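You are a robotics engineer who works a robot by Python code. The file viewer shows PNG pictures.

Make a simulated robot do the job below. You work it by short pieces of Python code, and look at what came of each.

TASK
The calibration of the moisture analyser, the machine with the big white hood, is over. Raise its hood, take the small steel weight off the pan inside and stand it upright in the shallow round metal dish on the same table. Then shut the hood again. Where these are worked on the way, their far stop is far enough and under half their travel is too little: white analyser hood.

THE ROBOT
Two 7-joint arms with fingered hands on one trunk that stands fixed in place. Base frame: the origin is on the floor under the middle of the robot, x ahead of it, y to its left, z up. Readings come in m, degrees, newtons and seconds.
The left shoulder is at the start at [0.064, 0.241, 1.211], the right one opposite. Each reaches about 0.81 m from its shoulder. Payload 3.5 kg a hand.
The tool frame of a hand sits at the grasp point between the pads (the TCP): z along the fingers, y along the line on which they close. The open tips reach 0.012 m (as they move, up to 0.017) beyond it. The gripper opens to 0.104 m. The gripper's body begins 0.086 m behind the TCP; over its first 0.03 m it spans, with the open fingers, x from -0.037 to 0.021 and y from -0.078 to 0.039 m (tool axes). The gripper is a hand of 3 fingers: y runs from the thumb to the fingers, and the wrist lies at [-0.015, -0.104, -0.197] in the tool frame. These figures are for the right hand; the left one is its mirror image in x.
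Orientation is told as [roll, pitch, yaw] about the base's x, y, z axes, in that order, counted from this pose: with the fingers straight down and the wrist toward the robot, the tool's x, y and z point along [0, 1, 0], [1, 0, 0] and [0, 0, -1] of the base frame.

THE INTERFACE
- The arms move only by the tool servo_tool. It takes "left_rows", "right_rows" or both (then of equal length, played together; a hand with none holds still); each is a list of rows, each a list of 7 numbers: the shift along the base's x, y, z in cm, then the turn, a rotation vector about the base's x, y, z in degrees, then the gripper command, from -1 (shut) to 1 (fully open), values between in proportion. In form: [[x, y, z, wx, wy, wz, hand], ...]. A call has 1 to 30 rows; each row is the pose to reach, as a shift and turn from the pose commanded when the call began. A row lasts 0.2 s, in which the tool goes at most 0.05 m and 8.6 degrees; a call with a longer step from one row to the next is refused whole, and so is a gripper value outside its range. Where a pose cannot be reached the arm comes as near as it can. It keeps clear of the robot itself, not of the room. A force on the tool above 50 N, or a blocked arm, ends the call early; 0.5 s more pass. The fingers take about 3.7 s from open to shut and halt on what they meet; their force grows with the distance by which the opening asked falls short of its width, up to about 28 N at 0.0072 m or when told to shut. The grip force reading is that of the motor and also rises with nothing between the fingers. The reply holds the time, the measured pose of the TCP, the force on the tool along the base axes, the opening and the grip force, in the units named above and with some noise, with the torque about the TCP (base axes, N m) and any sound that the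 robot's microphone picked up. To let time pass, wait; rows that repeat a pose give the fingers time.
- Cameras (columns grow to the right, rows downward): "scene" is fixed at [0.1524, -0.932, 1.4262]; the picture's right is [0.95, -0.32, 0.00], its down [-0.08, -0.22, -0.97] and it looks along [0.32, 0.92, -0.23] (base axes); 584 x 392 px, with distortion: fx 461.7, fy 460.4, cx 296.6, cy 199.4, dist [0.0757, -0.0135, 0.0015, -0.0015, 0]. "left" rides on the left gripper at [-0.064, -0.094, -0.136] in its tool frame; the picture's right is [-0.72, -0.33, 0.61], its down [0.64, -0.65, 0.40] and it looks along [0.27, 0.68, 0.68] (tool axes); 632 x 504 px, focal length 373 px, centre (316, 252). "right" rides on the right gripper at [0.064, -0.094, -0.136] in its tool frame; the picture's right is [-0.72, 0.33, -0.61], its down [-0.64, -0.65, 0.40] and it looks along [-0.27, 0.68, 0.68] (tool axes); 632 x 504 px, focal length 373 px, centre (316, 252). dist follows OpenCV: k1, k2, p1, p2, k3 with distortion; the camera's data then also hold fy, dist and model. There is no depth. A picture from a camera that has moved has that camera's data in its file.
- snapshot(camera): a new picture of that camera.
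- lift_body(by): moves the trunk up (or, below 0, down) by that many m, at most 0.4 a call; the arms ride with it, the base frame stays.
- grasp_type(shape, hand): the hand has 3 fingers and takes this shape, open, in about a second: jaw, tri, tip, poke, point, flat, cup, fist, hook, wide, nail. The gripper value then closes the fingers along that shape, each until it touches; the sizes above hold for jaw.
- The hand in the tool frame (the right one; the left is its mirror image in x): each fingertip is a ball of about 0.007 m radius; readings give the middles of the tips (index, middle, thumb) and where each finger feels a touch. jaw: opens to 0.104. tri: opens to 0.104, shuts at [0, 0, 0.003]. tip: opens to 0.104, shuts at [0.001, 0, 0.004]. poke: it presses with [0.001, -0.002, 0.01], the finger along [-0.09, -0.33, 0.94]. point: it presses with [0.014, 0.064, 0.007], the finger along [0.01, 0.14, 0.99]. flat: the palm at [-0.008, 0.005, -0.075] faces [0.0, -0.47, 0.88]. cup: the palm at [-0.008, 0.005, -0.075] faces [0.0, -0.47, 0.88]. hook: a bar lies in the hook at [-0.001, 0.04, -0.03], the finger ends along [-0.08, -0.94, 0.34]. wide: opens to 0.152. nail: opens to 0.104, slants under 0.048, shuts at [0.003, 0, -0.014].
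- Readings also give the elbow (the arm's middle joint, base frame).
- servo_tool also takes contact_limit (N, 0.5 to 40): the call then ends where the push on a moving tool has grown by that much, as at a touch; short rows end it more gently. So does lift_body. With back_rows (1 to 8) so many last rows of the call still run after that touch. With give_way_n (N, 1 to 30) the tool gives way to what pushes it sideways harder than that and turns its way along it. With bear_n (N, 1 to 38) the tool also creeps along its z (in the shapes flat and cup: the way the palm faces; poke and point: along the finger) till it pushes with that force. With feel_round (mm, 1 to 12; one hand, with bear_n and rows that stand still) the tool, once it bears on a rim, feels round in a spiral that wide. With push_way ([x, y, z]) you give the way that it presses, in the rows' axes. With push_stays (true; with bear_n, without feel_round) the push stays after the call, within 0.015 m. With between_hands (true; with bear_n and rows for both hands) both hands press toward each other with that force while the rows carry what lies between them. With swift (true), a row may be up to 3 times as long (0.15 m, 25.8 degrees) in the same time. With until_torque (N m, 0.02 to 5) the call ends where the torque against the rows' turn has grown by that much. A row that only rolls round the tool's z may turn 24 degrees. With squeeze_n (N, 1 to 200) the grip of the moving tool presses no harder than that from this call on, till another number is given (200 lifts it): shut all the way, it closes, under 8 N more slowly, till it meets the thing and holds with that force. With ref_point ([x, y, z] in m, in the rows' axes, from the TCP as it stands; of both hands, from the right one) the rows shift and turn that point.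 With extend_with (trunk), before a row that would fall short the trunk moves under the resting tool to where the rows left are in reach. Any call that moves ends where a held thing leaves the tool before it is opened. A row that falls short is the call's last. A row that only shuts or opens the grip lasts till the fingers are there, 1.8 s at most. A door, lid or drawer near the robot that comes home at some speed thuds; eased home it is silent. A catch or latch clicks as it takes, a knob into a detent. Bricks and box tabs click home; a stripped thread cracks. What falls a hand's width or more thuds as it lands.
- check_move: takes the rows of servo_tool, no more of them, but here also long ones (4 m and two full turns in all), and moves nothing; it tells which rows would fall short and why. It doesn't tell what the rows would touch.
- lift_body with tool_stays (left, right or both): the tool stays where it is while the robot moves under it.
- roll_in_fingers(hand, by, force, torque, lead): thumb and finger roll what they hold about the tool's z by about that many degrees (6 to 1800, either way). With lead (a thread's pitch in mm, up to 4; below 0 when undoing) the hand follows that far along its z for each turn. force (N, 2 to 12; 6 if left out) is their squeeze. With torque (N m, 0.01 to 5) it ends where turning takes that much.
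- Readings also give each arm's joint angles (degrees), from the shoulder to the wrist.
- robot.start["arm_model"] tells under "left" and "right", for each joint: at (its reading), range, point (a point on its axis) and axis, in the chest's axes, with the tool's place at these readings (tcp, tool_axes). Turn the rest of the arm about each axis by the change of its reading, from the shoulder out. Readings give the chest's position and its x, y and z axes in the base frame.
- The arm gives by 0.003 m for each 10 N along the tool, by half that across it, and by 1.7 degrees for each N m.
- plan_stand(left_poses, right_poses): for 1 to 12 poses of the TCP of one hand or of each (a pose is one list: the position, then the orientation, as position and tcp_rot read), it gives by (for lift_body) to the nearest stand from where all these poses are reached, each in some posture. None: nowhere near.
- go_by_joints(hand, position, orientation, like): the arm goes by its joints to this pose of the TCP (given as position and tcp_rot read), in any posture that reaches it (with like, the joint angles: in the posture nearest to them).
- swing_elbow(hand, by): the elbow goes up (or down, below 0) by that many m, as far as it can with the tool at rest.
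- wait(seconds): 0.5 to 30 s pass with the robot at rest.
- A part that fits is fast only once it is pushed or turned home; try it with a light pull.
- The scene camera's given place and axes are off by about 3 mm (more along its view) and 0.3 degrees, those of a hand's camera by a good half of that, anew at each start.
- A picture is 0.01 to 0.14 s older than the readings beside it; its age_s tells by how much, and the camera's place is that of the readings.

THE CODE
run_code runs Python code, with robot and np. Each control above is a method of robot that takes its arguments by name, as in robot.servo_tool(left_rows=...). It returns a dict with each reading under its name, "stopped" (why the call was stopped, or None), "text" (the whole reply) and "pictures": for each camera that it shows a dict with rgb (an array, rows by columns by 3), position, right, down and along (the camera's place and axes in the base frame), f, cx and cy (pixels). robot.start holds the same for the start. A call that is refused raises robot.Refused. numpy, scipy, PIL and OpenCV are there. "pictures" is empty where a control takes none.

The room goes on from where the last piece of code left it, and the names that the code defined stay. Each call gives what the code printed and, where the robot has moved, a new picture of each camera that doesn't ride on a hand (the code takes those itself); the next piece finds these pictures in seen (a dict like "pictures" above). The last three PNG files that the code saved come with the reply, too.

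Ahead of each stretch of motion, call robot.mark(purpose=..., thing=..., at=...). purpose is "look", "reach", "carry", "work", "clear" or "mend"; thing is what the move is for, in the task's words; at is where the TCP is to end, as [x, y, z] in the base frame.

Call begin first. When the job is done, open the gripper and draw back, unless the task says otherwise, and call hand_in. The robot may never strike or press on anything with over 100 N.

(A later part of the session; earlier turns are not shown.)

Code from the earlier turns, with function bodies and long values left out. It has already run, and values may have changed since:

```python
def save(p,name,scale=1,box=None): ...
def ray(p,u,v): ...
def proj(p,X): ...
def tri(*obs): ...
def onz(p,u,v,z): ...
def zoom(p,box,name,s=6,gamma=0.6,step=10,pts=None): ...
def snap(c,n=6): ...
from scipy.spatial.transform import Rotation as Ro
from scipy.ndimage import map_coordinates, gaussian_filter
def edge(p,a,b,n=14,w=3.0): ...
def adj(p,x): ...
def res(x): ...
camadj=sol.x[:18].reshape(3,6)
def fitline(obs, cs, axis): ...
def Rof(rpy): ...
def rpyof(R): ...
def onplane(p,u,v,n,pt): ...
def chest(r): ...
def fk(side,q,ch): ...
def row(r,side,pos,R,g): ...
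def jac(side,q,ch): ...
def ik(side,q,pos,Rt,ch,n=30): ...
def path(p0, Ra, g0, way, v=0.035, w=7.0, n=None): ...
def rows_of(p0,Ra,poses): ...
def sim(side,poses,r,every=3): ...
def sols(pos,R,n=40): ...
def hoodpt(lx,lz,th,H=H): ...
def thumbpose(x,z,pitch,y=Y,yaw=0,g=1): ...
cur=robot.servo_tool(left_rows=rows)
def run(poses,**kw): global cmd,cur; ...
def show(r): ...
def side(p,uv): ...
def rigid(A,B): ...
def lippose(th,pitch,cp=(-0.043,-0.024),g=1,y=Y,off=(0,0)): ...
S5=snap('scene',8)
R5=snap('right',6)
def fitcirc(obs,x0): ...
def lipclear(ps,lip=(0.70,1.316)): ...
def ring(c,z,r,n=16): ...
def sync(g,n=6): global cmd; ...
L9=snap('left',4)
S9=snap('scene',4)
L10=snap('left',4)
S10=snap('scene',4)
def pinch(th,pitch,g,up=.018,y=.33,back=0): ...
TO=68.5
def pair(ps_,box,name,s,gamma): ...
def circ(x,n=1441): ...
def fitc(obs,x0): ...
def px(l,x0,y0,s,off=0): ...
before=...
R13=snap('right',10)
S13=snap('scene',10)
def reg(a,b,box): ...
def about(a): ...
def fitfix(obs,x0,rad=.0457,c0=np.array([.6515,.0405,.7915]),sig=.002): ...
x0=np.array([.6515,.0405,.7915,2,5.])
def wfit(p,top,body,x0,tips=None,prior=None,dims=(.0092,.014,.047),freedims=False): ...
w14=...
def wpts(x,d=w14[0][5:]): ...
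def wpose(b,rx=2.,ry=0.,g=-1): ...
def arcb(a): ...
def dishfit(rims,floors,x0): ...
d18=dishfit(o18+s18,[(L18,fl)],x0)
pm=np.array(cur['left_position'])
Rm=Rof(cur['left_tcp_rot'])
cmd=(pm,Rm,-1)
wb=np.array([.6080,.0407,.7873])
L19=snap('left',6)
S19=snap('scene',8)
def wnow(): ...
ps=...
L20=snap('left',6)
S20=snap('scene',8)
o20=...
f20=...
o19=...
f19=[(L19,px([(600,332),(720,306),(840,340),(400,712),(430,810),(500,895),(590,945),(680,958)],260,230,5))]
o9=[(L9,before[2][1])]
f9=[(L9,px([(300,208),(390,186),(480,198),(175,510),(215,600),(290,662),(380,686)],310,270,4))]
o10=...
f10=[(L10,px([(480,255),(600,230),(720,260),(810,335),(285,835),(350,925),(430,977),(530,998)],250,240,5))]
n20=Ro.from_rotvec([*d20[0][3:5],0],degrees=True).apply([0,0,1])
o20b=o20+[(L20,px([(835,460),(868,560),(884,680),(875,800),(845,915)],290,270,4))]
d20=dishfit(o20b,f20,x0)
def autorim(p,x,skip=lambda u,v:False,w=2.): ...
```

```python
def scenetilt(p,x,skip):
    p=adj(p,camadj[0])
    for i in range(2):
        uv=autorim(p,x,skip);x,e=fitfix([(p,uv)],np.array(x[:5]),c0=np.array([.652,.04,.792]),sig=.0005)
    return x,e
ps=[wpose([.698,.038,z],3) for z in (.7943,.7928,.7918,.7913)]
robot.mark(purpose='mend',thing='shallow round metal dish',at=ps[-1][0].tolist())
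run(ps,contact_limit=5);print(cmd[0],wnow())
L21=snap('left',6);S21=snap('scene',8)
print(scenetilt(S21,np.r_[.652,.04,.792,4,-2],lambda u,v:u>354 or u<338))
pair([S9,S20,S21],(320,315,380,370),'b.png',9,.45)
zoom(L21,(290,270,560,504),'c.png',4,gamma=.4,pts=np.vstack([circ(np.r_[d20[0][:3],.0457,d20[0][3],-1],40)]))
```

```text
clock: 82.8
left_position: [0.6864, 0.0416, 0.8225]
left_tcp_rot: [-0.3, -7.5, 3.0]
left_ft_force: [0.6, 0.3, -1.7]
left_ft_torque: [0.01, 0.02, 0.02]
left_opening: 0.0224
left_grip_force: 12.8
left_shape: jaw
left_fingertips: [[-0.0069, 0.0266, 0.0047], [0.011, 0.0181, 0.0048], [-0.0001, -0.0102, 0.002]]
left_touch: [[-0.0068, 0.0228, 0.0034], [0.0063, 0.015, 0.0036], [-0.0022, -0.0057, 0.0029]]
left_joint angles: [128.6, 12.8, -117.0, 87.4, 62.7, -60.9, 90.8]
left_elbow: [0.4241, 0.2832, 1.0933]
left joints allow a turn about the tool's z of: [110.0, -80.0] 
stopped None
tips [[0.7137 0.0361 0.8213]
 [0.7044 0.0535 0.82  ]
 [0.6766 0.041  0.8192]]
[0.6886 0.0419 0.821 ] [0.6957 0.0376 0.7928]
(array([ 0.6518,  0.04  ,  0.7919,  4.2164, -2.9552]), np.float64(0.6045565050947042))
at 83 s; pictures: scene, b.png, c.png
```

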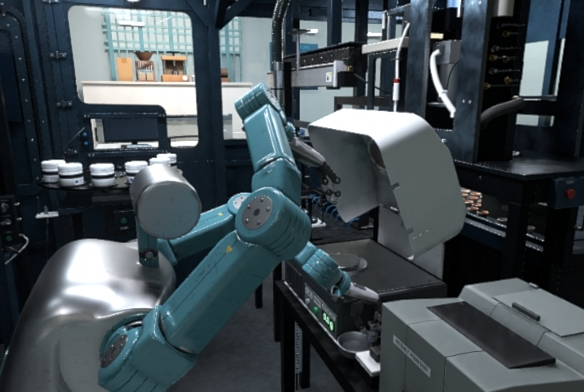

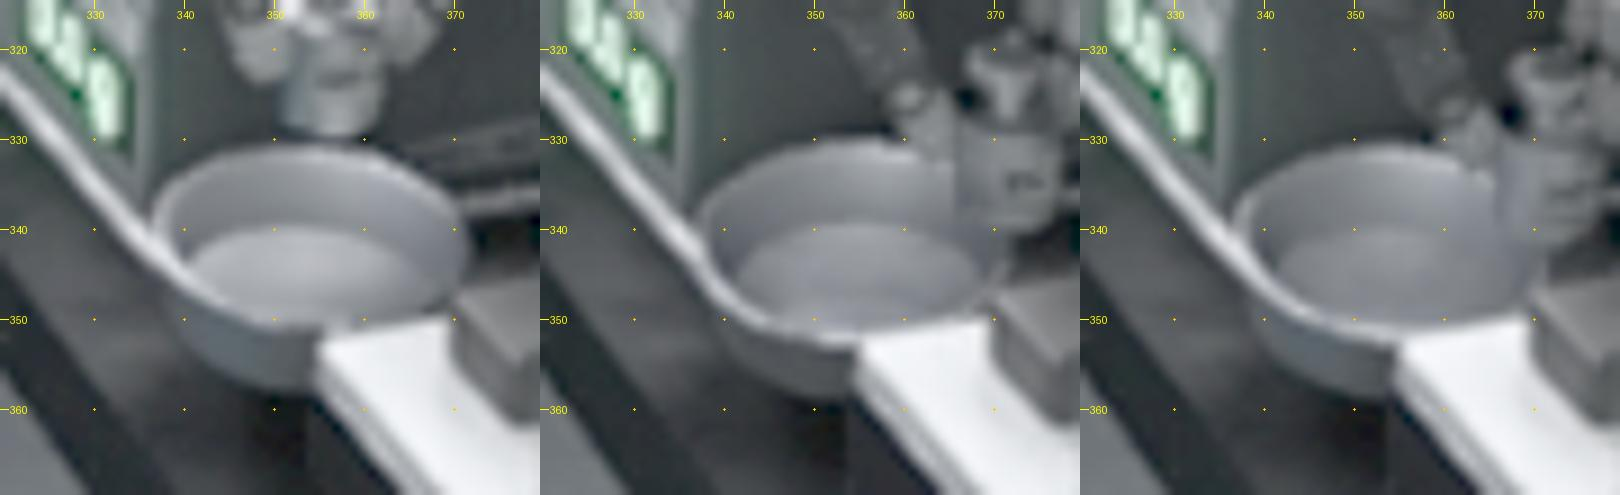

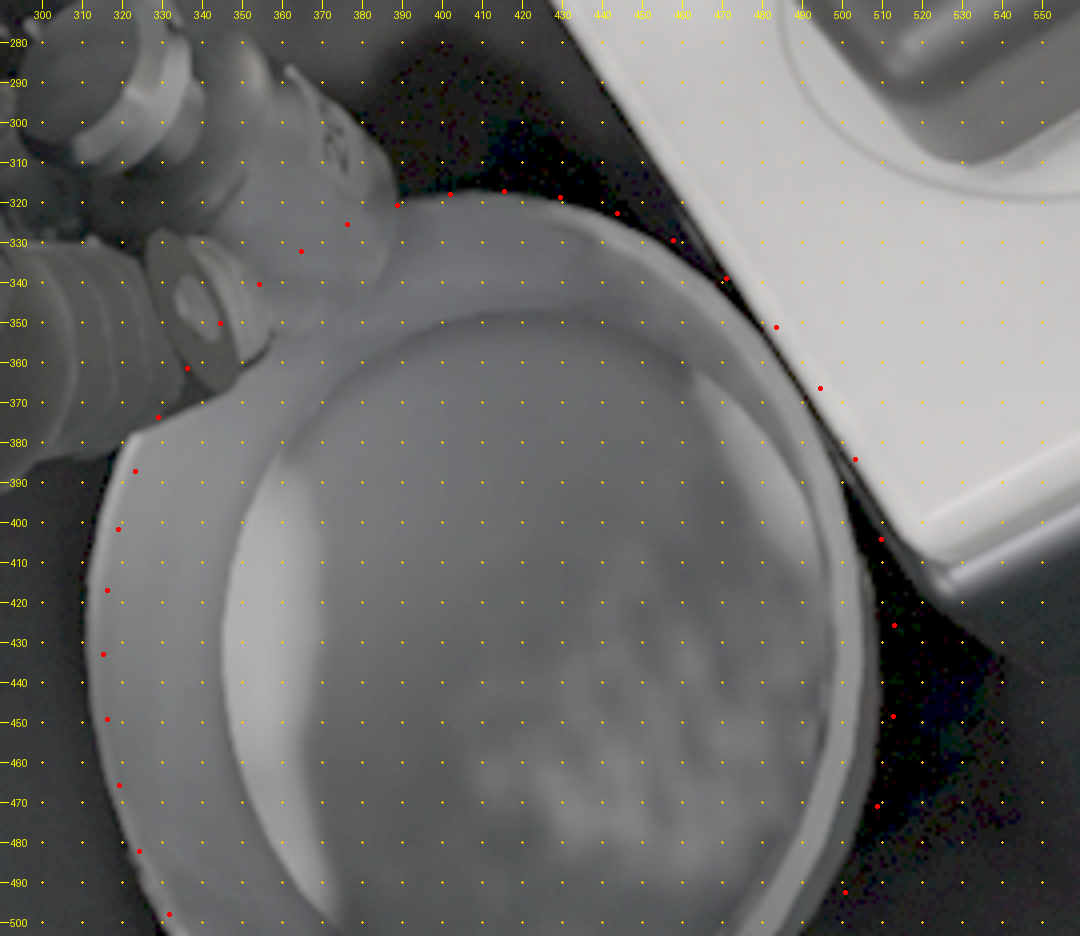

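```python
ps=[wpose(b,3) for b in ([.698,.038,.790],[.698,.038,.7893],[.698,.038,.7892],[.697,.038,.796],[.688,.038,.802],[.672,.0385,.802],[.658,.039,.795],[.653,.039,.785],[.6525,.039,.778],[.6525,.039,.7755])]
robot.mark(purpose='mend',thing='small steel weight',at=wpose([.652,.039,.771],3)[0].tolist())
run(ps);print(cmd[0],wnow())
L22=snap('left',6);S22=snap('scene',8)
print(scenetilt(S22,np.r_[.652,.04,.792,4,-1],lambda u,v:u>354 or u<338 or (v<338 and u>340)))
pair([S9,S10,S22],(320,315,380,370),'b.png',9,.45)
zoom(L22,(250,220,480,450),'c.png',5,gamma=.4,pts=np.vstack([circ(np.r_[.652,.04,.792,.0457,3,0],40)]))
```

```text
clock: 85.2
left_position: [0.6421, 0.042, 0.8057]
left_tcp_rot: [-0.3, -7.5, 3.0]
left_ft_force: [-0.3, -0.1, -1.9]
left_ft_torque: [0.05, 0.04, -0.01]
left_opening: 0.0224
left_grip_force: 11.6
left_shape: jaw
left_fingertips: [[-0.0069, 0.0266, 0.0047], [0.011, 0.0181, 0.0048], [-0.0001, -0.0102, 0.002]]
left_touch: [[-0.0061, 0.023, 0.0031], [0.0059, 0.0151, 0.0037], [-0.0025, -0.0057, 0.0032]]
left_joint angles: [129.2, 15.0, -118.0, 99.4, 57.6, -65.0, 100.7]
left_elbow: [0.4255, 0.2936, 1.0964]
left joints allow a turn about the tool's z of: [50.0, -100.0] 
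stopped None
tips [[0.6694 0.0365 0.8045]
 [0.6601 0.0539 0.8032]
 [0.6323 0.0414 0.8024]]
[0.6431 0.0429 0.8052] [0.6514 0.038  0.776 ]
(array([0.652 , 0.04  , 0.792 , 5.3393, 0.0379]), np.float64(0.30864400183829355))
at 85 s; pictures: scene, b.png, c.png
```

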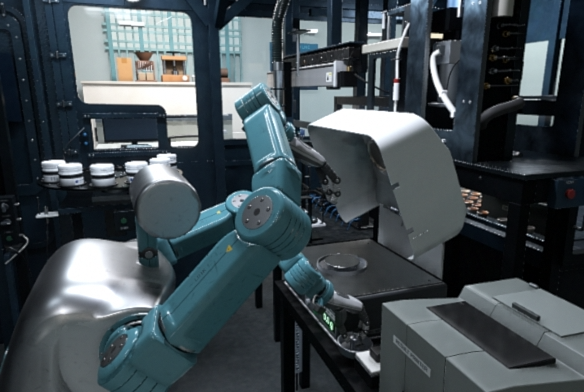

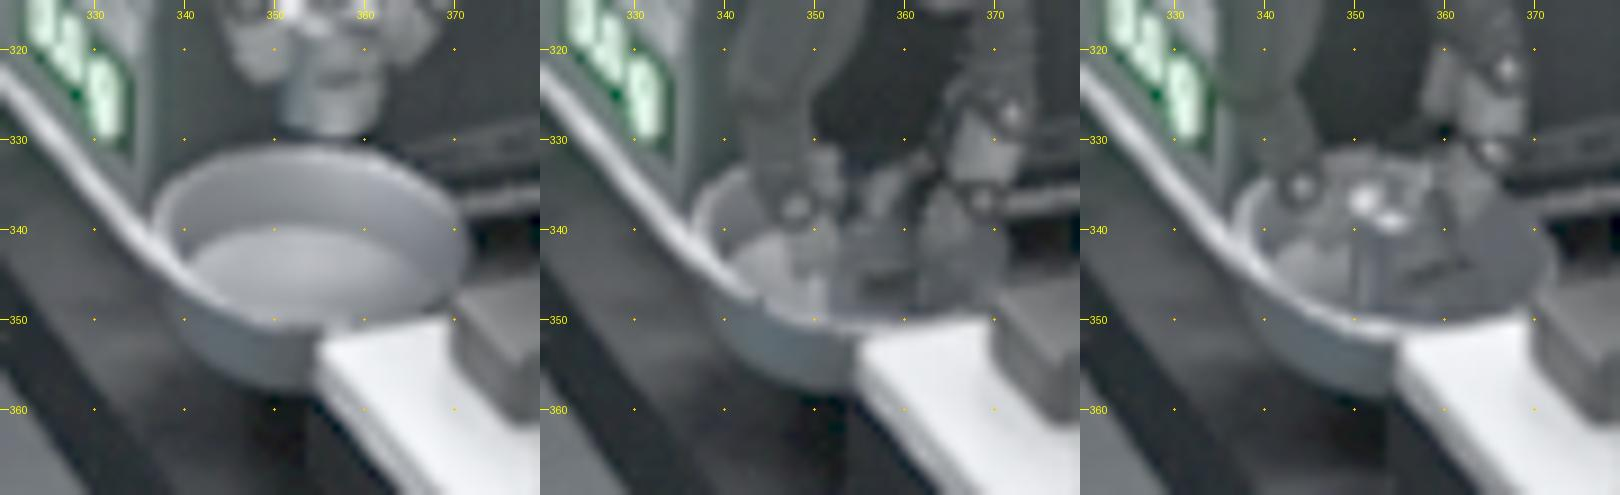

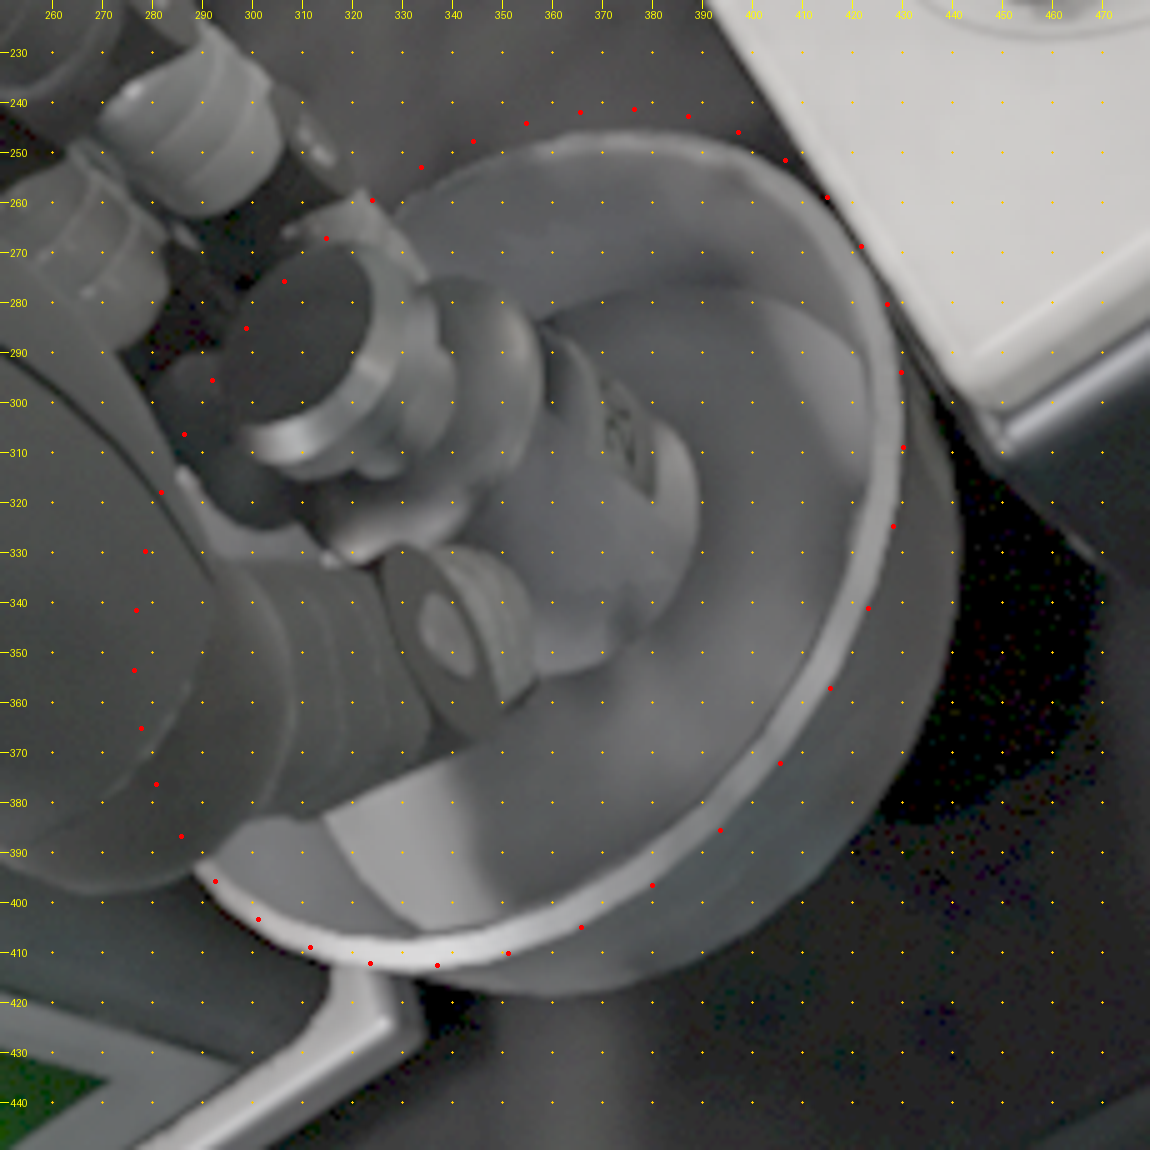

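```python
o22=[(L22,px([(398,210),(500,155),(620,128),(740,145),(830,210),(890,320),(904,430),(880,580),(810,730),(700,855),(560,945),(420,975),(290,950),(198,875)],250,220,5))]
f22=[(L22,px([(550,318),(640,290),(740,290),(820,320),(325,820),(370,885),(420,925)],250,220,5))]
d22=dishfit(o22,f22,x0);print(d22)
top22=px([(222,385),(235,320),(275,268),(330,242),(365,262),(374,305),(355,365),(310,410),(265,424),(232,412)],250,220,5)
body22=px([(585,352),(640,405),(685,450),(699,515),(685,580),(640,640),(590,668),(545,676)],250,220,5)
tips=np.array(cur['left_position'])+np.array(cur['left_fingertips'])@Rof(cur['left_tcp_rot']).T
w22=wfit(L22,top22,body22,np.array([.65,.04,.776,2,0.]),tips=tips,dims=w14[0][5:]);print(w22)
print(wfit(L22,top22,body22,np.array([.65,.04,.776,2,0.]),dims=w14[0][5:]))
# same for first placing
top10=px([(175,420),(190,345),(235,295),(285,285),(318,320),(325,380),(300,445),(250,485),(205,485)],250,240,5)
body10=px([(520,350),(600,400),(640,430),(657,490),(648,560),(625,610),(600,635)],250,240,5)
t10=np.array([[0.6726,0.0308,0.7951],[0.6692,0.0471,0.7951],[0.6349,0.0337,0.7947]])
print('first',wfit(L10,top10,body10,np.array([.655,.04,.772,0,0.]),tips=t10,dims=w14[0][5:]))
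zoom(adj(S22,camadj[0]),(330,320,378,362),'a.png',22,gamma=.7,step=5,pts=np.vstack([wpts(w22[0]),circ(np.r_[d22[0][:3],.0457,d22[0][3:5]],50)]))
```

```text
(array([0.6508, 0.0404, 0.7914, 3.4087, 2.4946, 0.0205, 0.0381]), np.float64(0.7145123830937913))
(array([0.651 , 0.0375, 0.777 , 2.1603, 0.1009]), array([ 1. ,  1. ,  0.8,  0.3,  1. ,  0.8,  0.1,  0.3,  0.6,  0.5, -1. ,  0. ,  0.3,  0.8,  0.3,  0.2,  0.3, -0.2, -1.6,  0.2, -0.2]))
(array([0.6525, 0.0381, 0.7748, 1.4339, 1.1965]), array([ 0.3,  0.2,  0. , -0.2,  0.6,  0.4, -0.4, -0.2,  0.3,  0. , -1.3, -0.1,  0.3,  0.7,  0.1, -0.1, -0.1, -0.6]))
first (array([ 0.6548,  0.0374,  0.7735,  2.4771, -0.2155]), array([ 3.3,  2.3,  1.4,  0.7,  1.7,  1.5,  1. ,  1. ,  1.4,  0.4,  0.4, -0.7,  0.4,  1.2,  1.1,  1.6, -1.1, -2.3,  0.8]))
at 85 s; pictures: a.png
```

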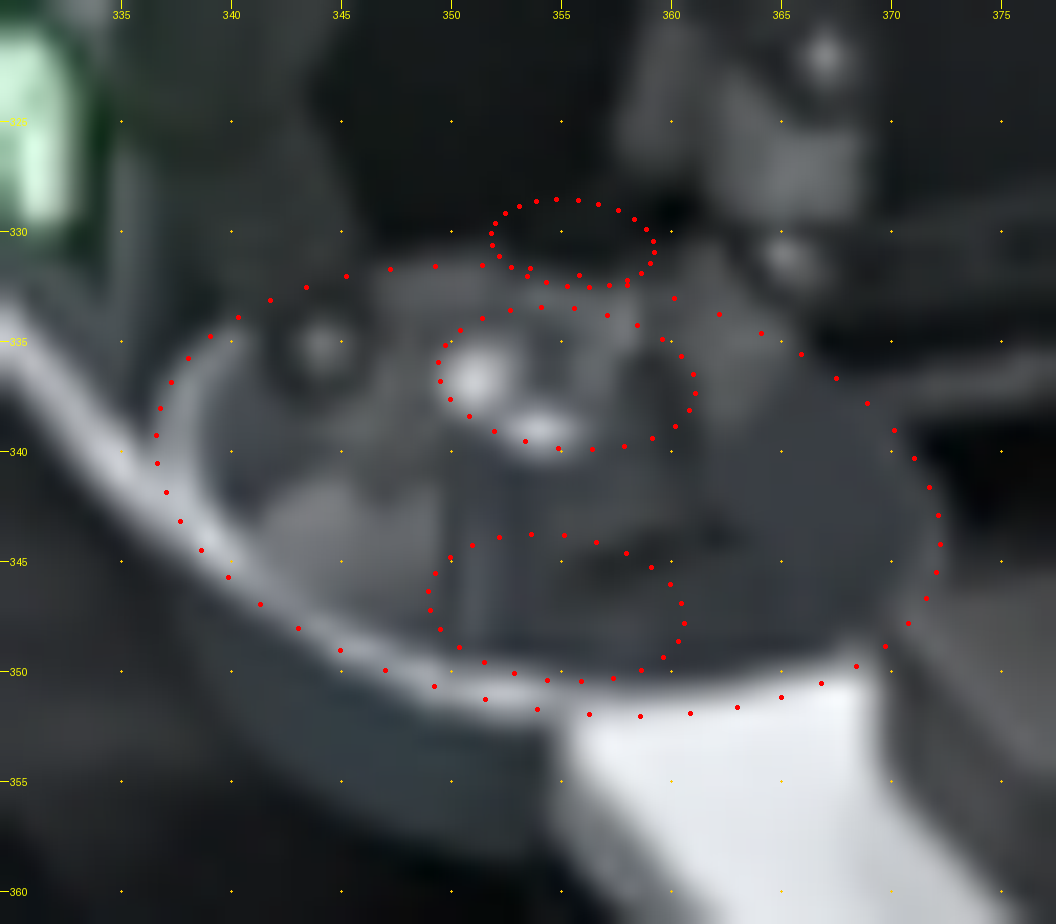

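```python
ps=[wpose(b,3) for b in ([.652,.0395,.773],[.6517,.04,.7712],[.6517,.04,.770],[.6517,.04,.7693],[.6517,.04,.7693],[.6517,.04,.7693])]
robot.mark(purpose='mend',thing='small steel weight',at=ps[-1][0].tolist())
run(ps,contact_limit=6);print(cmd[0],wnow())
L23=snap('left',6);S23=snap('scene',8)
sk=lambda u,v:u>354 or u<338 or (v<338 and u>340)
print(scenetilt(S23,np.r_[.652,.04,.792,4,-1],sk))
pair([S9,S22,S23],(320,315,380,370),'b.png',9,.45)
zoom(L23,(250,220,480,450),'c.png',5,gamma=.4,pts=np.vstack([circ(np.r_[d22[0][:3],.0457,d22[0][3:5]],40)]))
```

```text
clock: 86.6
left_position: [0.6414, 0.0425, 0.8001]
left_tcp_rot: [-0.3, -7.6, 3.0]
left_ft_force: [0.6, -0.3, 0.8]
left_mean force: [0.88, -0.52, -0.09]
left_ft_torque: [0.0, 0.04, 0.01]
left_opening: 0.0226
left_grip_force: 11.9
left_shape: jaw
left_fingertips: [[-0.0069, 0.0266, 0.0047], [0.011, 0.0181, 0.0048], [-0.0001, -0.0102, 0.002]]
left_touch: [[-0.0067, 0.023, 0.0032], [0.0057, 0.0147, 0.005], [-0.0017, -0.0058, 0.0034]]
left_joint angles: [128.6, 15.1, -118.3, 99.8, 56.6, -65.1, 101.5]
left_elbow: [0.4231, 0.2974, 1.0929]
left joints allow a turn about the tool's z of: [50.0, -100.0] 
stopped None
tips [[0.6687 0.037  0.799 ]
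 [0.6594 0.0544 0.7977]
 [0.6316 0.0419 0.7968]]
[0.6423 0.0439 0.799 ] [0.6508 0.0385 0.7704]
(array([ 0.6519,  0.04  ,  0.792 ,  5.7521, -1.7622]), np.float64(0.291839537179759))
at 87 s; pictures: scene, b.png, c.png
```

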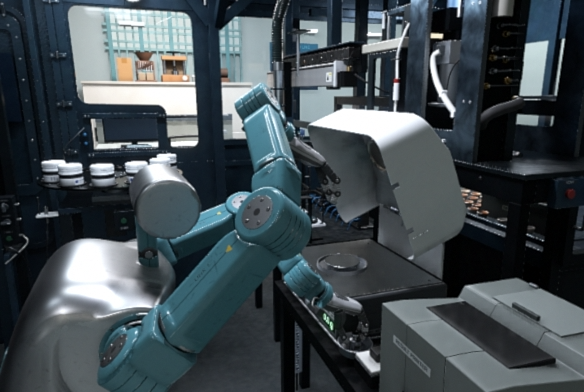

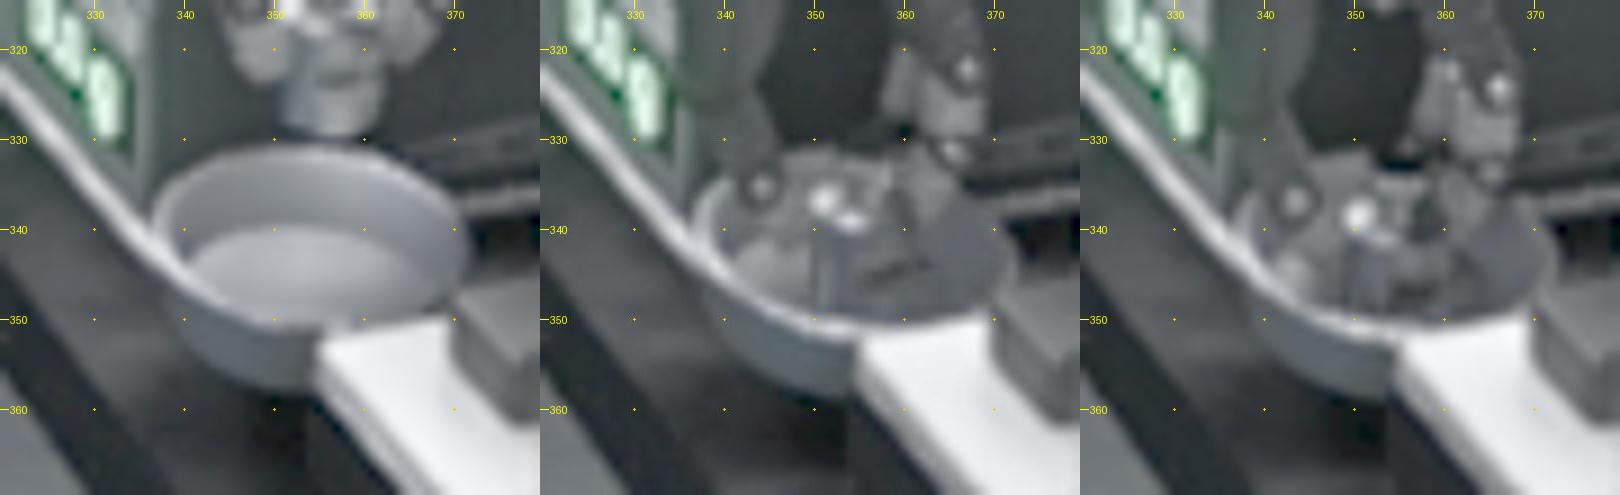

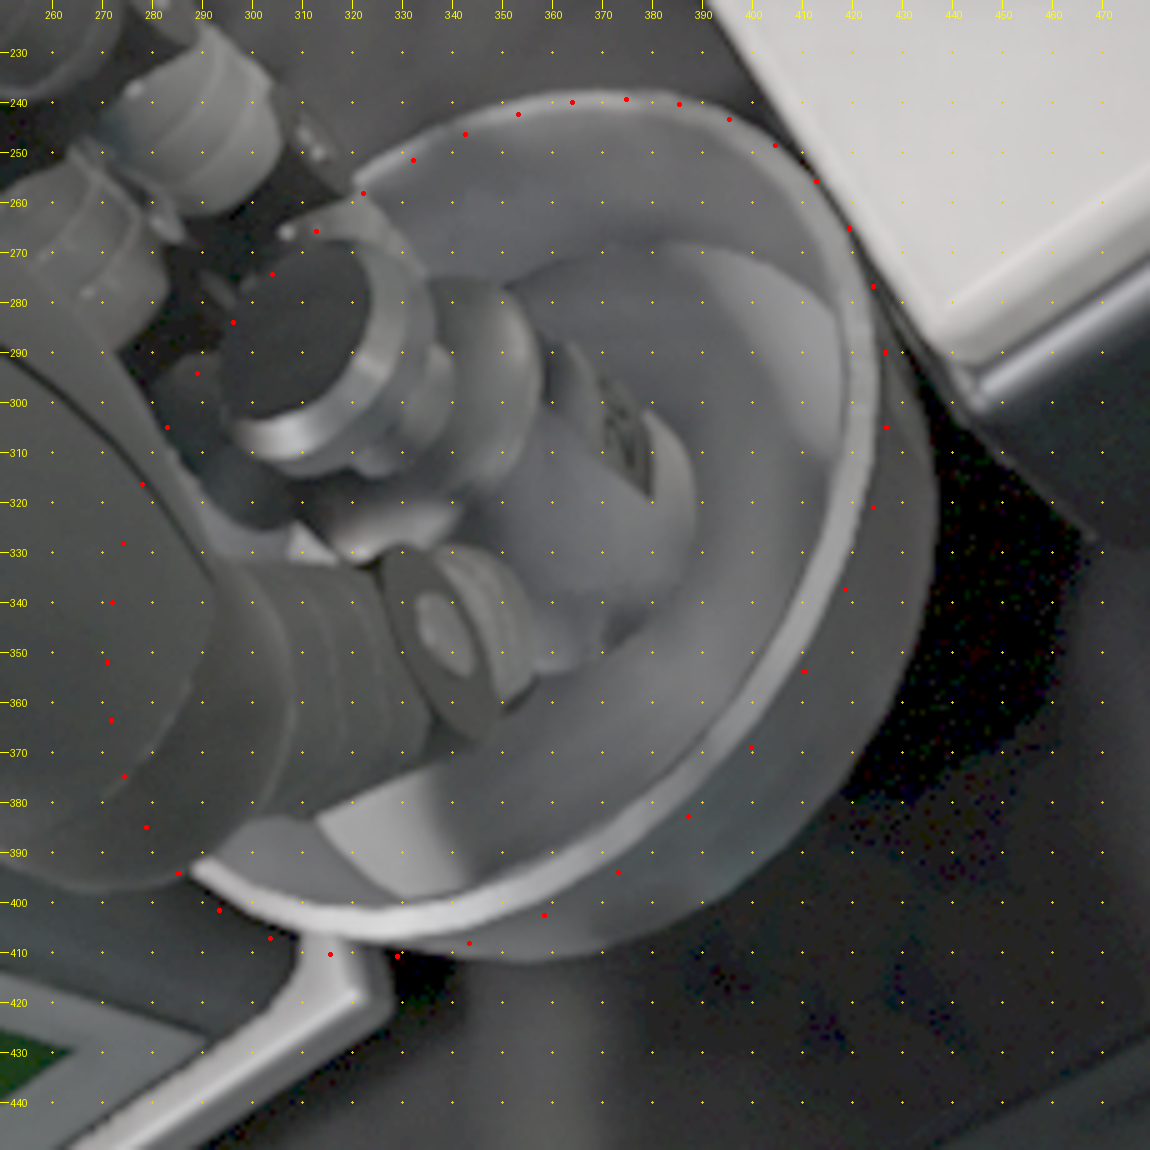

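```python
robot.mark(purpose='clear',thing='small steel weight',at=(cmd[0]+[.007,0,.06]).tolist())
run([(cmd[0],cmd[1],-.43)])
L24=snap('left',6);S24=snap('scene',8)
print(scenetilt(S24,np.r_[.652,.04,.792,4,-1],sk))
pair([S9,S23,S24],(320,315,380,370),'b.png',9,.45)
pair([L23,L24],(260,225,450,425),'c.png',4,.4)
```

```text
clock: 88.0
left_position: [0.6401, 0.0424, 0.7992]
left_tcp_rot: [-0.3, -7.6, 3.0]
left_ft_force: [-0.3, 1.3, 1.1]
left_mean force: [0.25, -0.22, 0.41]
left_ft_torque: [0.0, 0.0, -0.02]
left_opening: 0.0335
left_grip_force: 0.1
left_shape: jaw
left_fingertips: [[-0.0063, 0.0288, 0.0044], [0.0115, 0.0219, 0.0038], [-0.0004, -0.0216, 0.0031]]
left_touch: [[-0.0065, 0.0226, 0.0031], -, -]
left_joint angles: [128.5, 15.1, -118.3, 99.7, 56.5, -65.0, 101.5]
left_elbow: [0.4245, 0.295, 1.0925]
left joints allow a turn about the tool's z of: [50.0, -100.0] 
stopped None
tips [[0.6695 0.0376 0.7987]
 [0.6617 0.055  0.7983]
 [0.6192 0.0409 0.7933]]
(array([ 0.6522,  0.0399,  0.792 , -0.0285, -7.3357]), np.float64(1.7526399427456485))
at 88 s; pictures: scene, b.png, c.png
```

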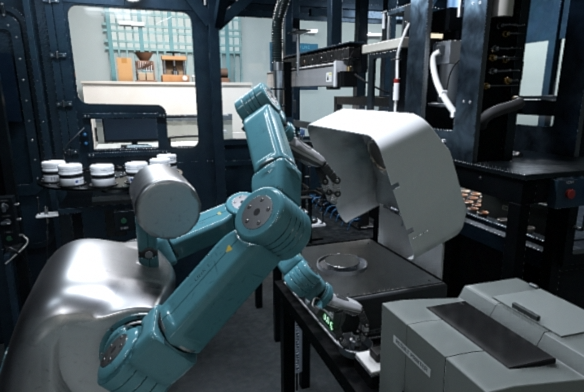

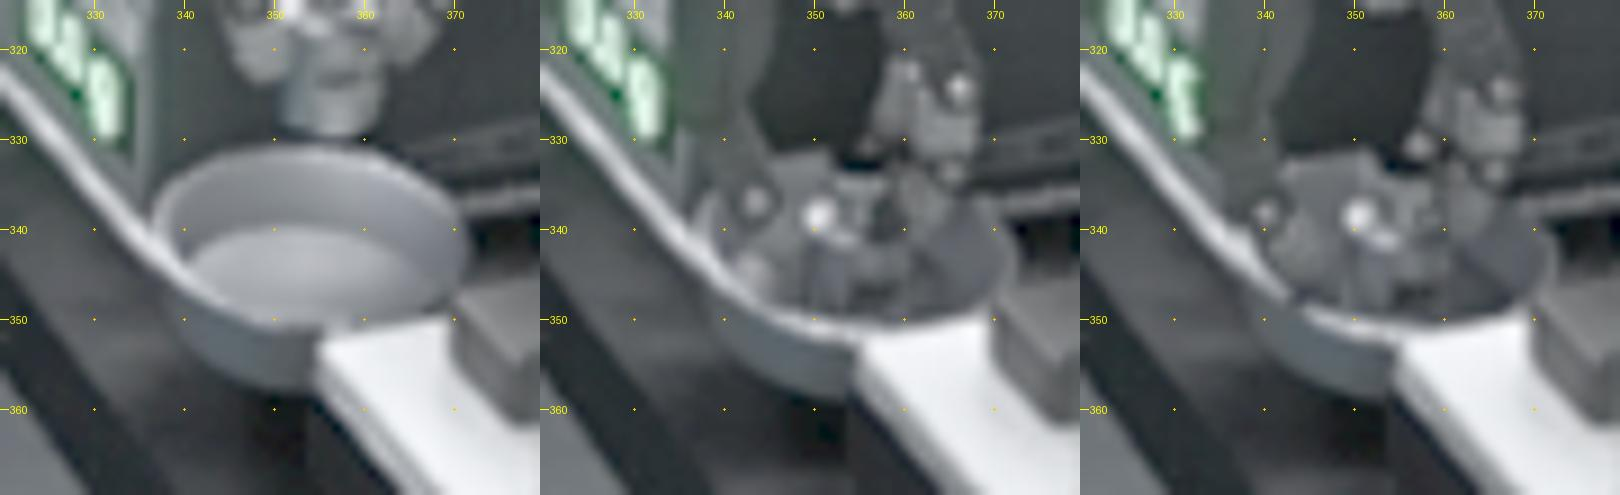

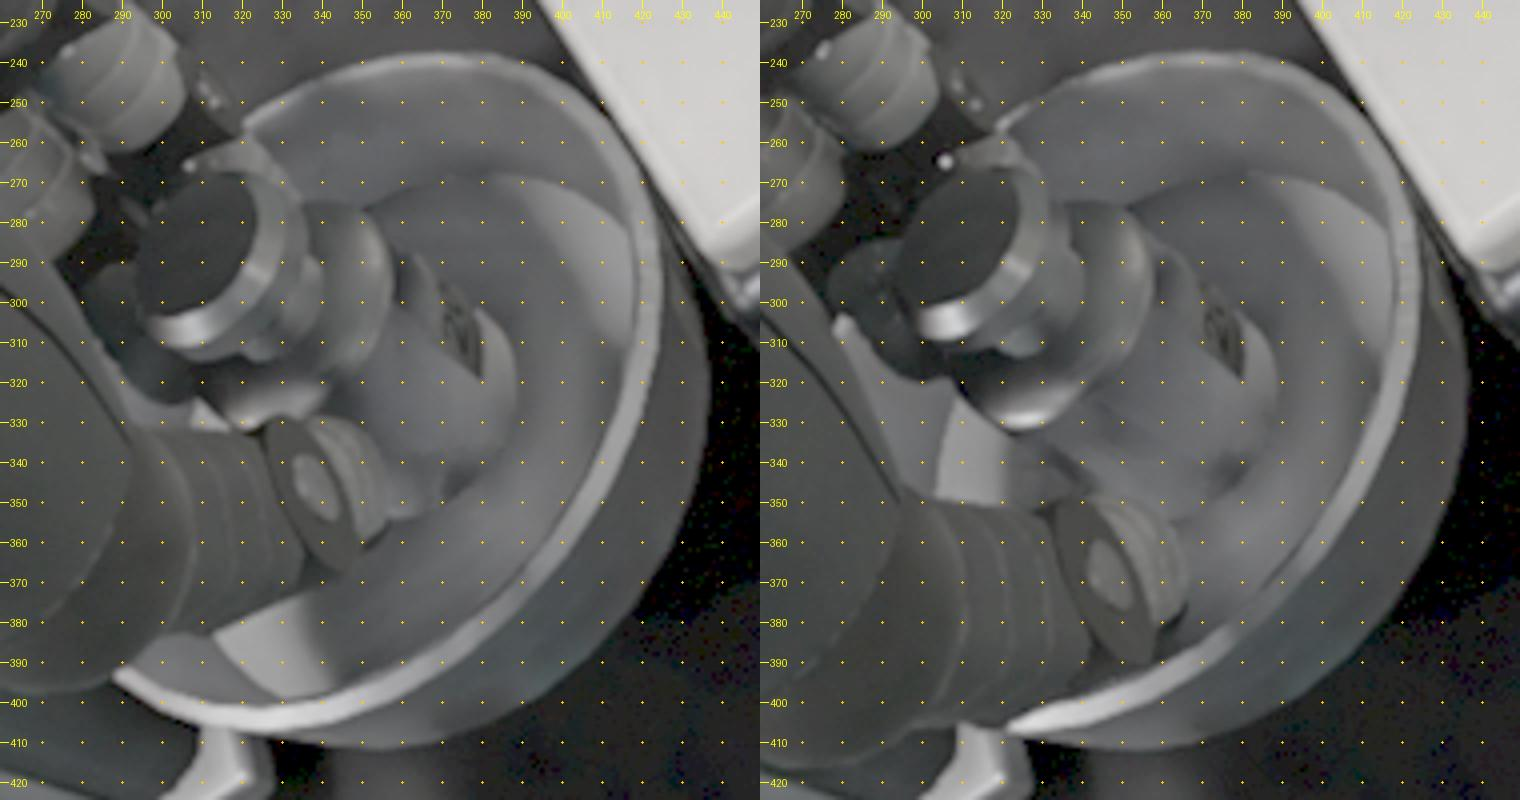

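```python
c0=cmd
ps=[(c0[0]+d,c0[1],g) for d,g in (([.004,-.0005,0],-.43),([.0065,-.001,.002],-.43),([.0065,-.001,.008],-.43),([.0065,-.001,.02],-.35),([.0065,-.001,.04],-.25),([.006,-.001,.062],-.15))]
robot.mark(purpose='clear',thing='small steel weight',at=ps[-1][0].tolist())
run(ps)
L25=snap('left',6);S25=snap('scene',8)
print(scenetilt(S25,np.r_[.652,.04,.792,4,-1],lambda u,v:u>354 or u<338 or (v<338 and u>348)))
pair([S9,S13,S25],(320,315,380,370),'b.png',9,.45)
zoom(L25,(300,250,520,470),'c.png',5,gamma=.4,pts=np.vstack([circ(np.r_[.652,.04,.792,.0457,3,0],40),wpts(np.r_[.6512,.0385,.7715,3,0])]))
```

```text
clock: 89.8
left_position: [0.6457, 0.0401, 0.8609]
left_tcp_rot: [-0.4, -7.5, 3.0]
left_ft_force: [0.1, 0.7, 0.8]
left_ft_torque: [0.01, -0.01, 0.03]
left_opening: 0.0434
left_grip_force: 0.0
left_shape: jaw
left_fingertips: [[-0.0063, 0.0288, 0.0044], [0.011, 0.0294, 0.0041], [0.0007, -0.0297, 0.0033]]
left_joint angles: [135.3, 15.7, -115.4, 97.9, 65.8, -65.8, 94.4]
left_elbow: [0.4117, 0.2986, 1.1267]
left joints allow a turn about the tool's z of: [130.0, -100.0] 
stopped None
tips [[0.6751 0.0353 0.8603]
 [0.6748 0.0526 0.8606]
 [0.6167 0.0393 0.8537]]
(array([ 0.652 ,  0.04  ,  0.792 ,  4.3874, -1.7479]), np.float64(0.4195061583102019))
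at 90 s; pictures: scene, b.png, c.png
```

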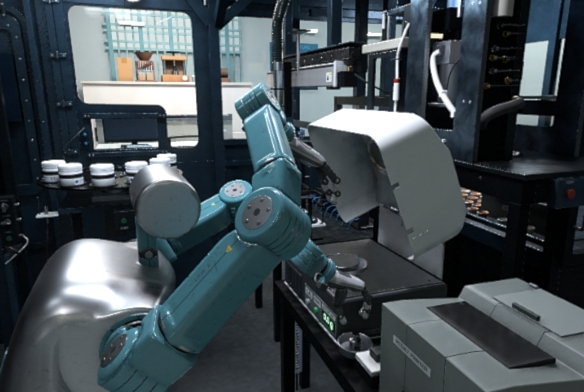

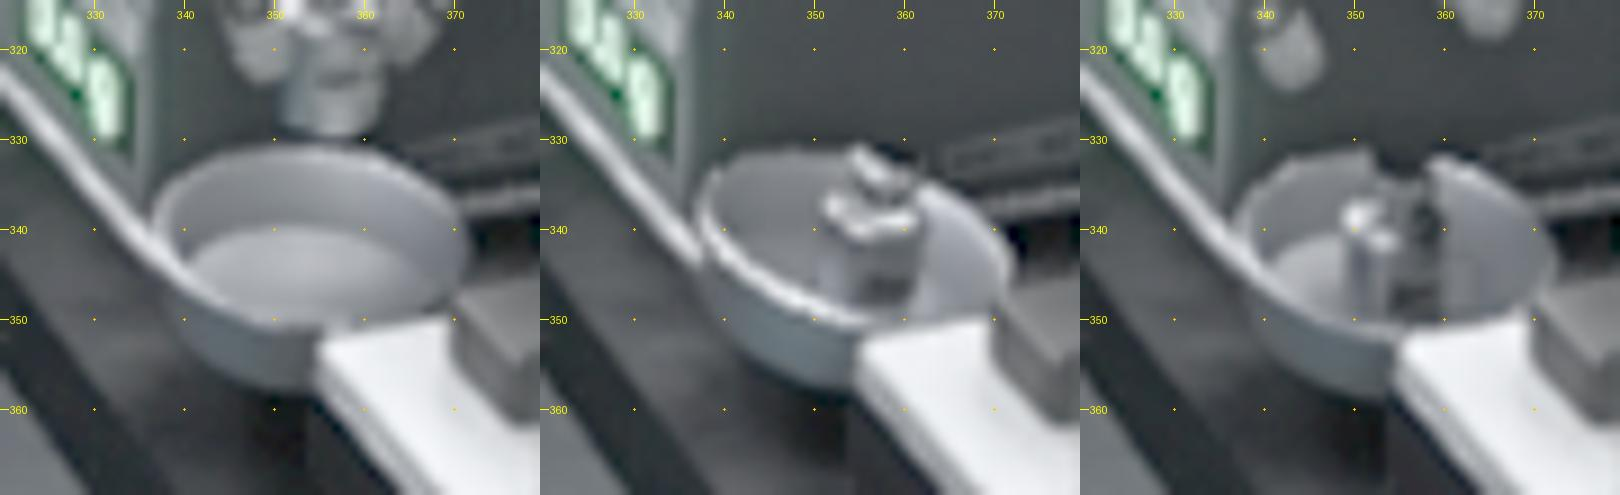

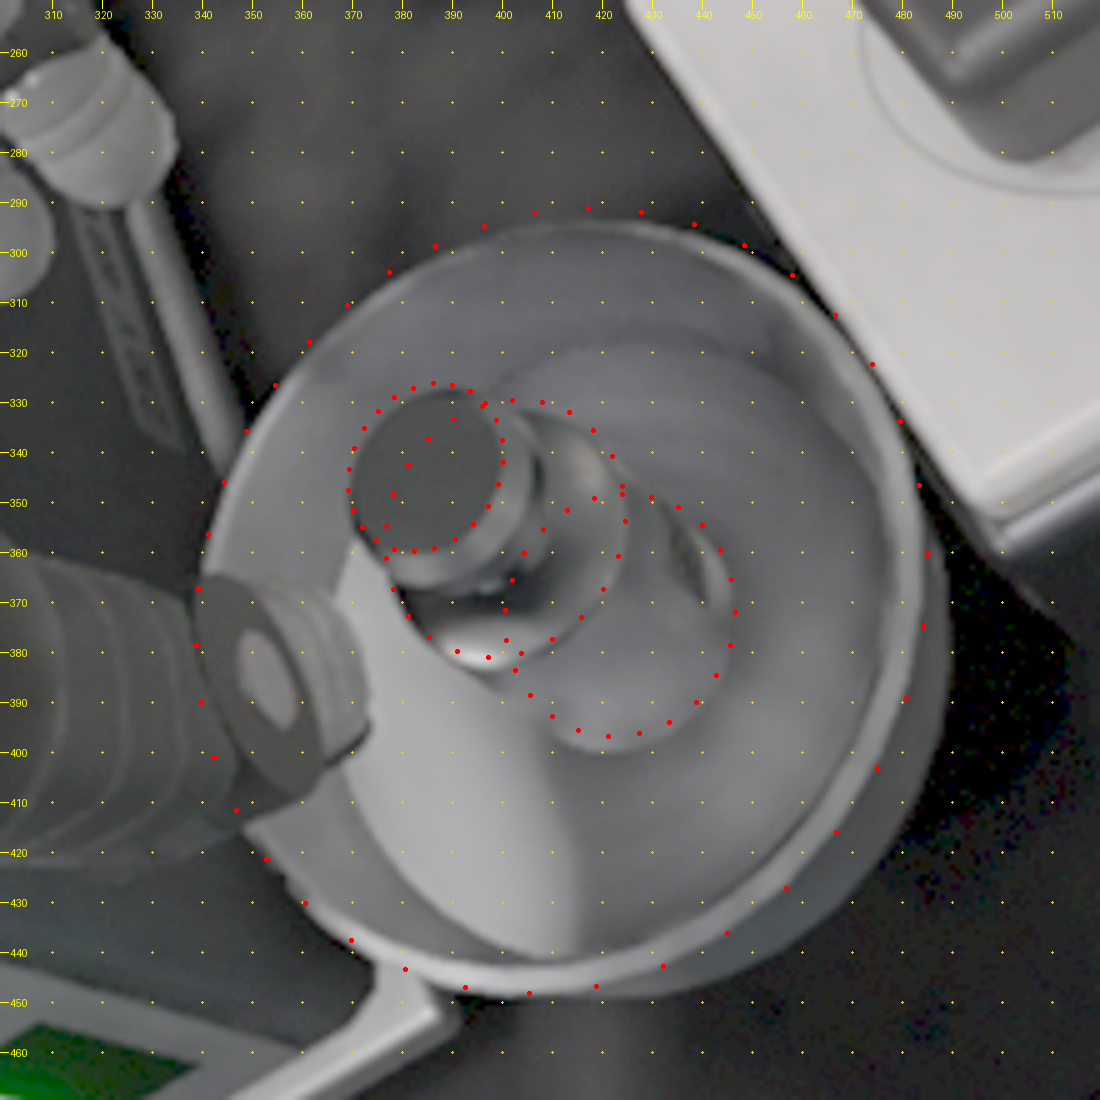

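```python
cmd=(np.array(cur['left_position'])+[.001,.0008,0],Rof(cur['left_tcp_rot']),-.15)
up=[(np.array([.635,.075,.945]),Rof([0,-17,-8]),-.15),(np.array([.61,.24,1.04]),Rof([0,-44,-12]),-.15),(np.array([.62,.32,1.20]),Rof([0,-80,-3]),-.15),pinch(TO,-104,-.15,back=.05),pinch(TO,-104,-.25)]
ps=path(*cmd,up);print(len(ps),np.array([p for p,R,g in ps[-6:]]))
t=robot.check_move(left_rows=rows_of(cmd[0],cmd[1],ps))['text'];assert t.startswith('every'),t
robot.mark(purpose='reach',thing='white analyser hood',at=ps[-1][0].tolist())
run(ps);print(cmd[0])
assert not cur['stopped']
run([(cmd[0],cmd[1],-1)],squeeze_n=8)
L26=snap('left',3);S26=snap('scene',8);R26=snap('right',8)
print(scenetilt(S26,np.r_[.652,.04,.792,4,-1],lambda u,v:u>354 or u<338 or (v<338 and u>348)))
zoom(L26,(0,0,632,504),'left.png',2,gamma=.7,step=40)
pair([R5,R13,R26],(90,240,180,325),'b.png',6,.5)
```

```text
23 [[0.6296 0.3247 1.2447]
 [0.6412 0.327  1.2754]
 [0.6558 0.3285 1.2997]
 [0.6741 0.3294 1.3128]
 [0.6993 0.3299 1.3194]
 [0.7146 0.33   1.321 ]]
clock: 94.9
left_position: [0.7143, 0.3319, 1.3236]
left_tcp_rot: [179.1, -75.8, -178.5]
left_ft_force: [0.7, -0.5, 0.1]
left_ft_torque: [-0.03, 0.02, 0.02]
left_opening: 0.0404
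left_grip_force: 0.1
left_shape: jaw
left_fingertips: [[-0.0055, 0.0272, 0.0043], [0.0114, 0.0275, 0.0039], [0.0, -0.0284, 0.0034]]
left_joint angles: [136.8, 55.3, -98.0, 88.6, -44.7, -45.6, 129.4]
left_elbow: [0.3153, 0.4725, 1.0947]
left joints allow a turn about the tool's z of: [70.0, -280.0] 
stopped None
tips [[0.7119 0.3263 1.351 ]
 [0.7112 0.3432 1.3513]
 [0.7246 0.3321 1.2969]]
[0.7146 0.33   1.321 ]
clock: 97.5
left_position: [0.7144, 0.3321, 1.3235]
left_tcp_rot: [179.2, -75.8, -178.6]
left_ft_force: [-0.3, -0.7, 2.3]
left_mean force: [-0.37, 0.22, 0.74]
left_ft_torque: [0.02, -0.01, -0.01]
left_opening: 0.0028
left_grip_force: 7.9
left_shape: jaw
left_fingertips: [[-0.0058, 0.0078, 0.0035], [0.0107, 0.0079, 0.0043], [0.0004, -0.0059, 0.0023]]
left_touch: [[-0.0066, 0.0036, 0.0045], [0.0111, 0.0028, 0.0043], [0.0005, -0.0008, 0.0023]]
left_joint angles: [136.8, 55.3, -97.9, 88.6, -44.7, -45.6, 129.4]
left_elbow: [0.3153, 0.4725, 1.0947]
left joints allow a turn about the tool's z of: [70.0, -280.0] 
stopped None
tips [[0.7159 0.3263 1.3319]
 [0.7165 0.3428 1.3322]
 [0.7181 0.3326 1.3183]]
(array([ 0.6519,  0.04  ,  0.792 ,  4.5923, -2.3899]), np.float64(0.41698945924968356))
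at 98 s; pictures: scene, left.png, b.png
```

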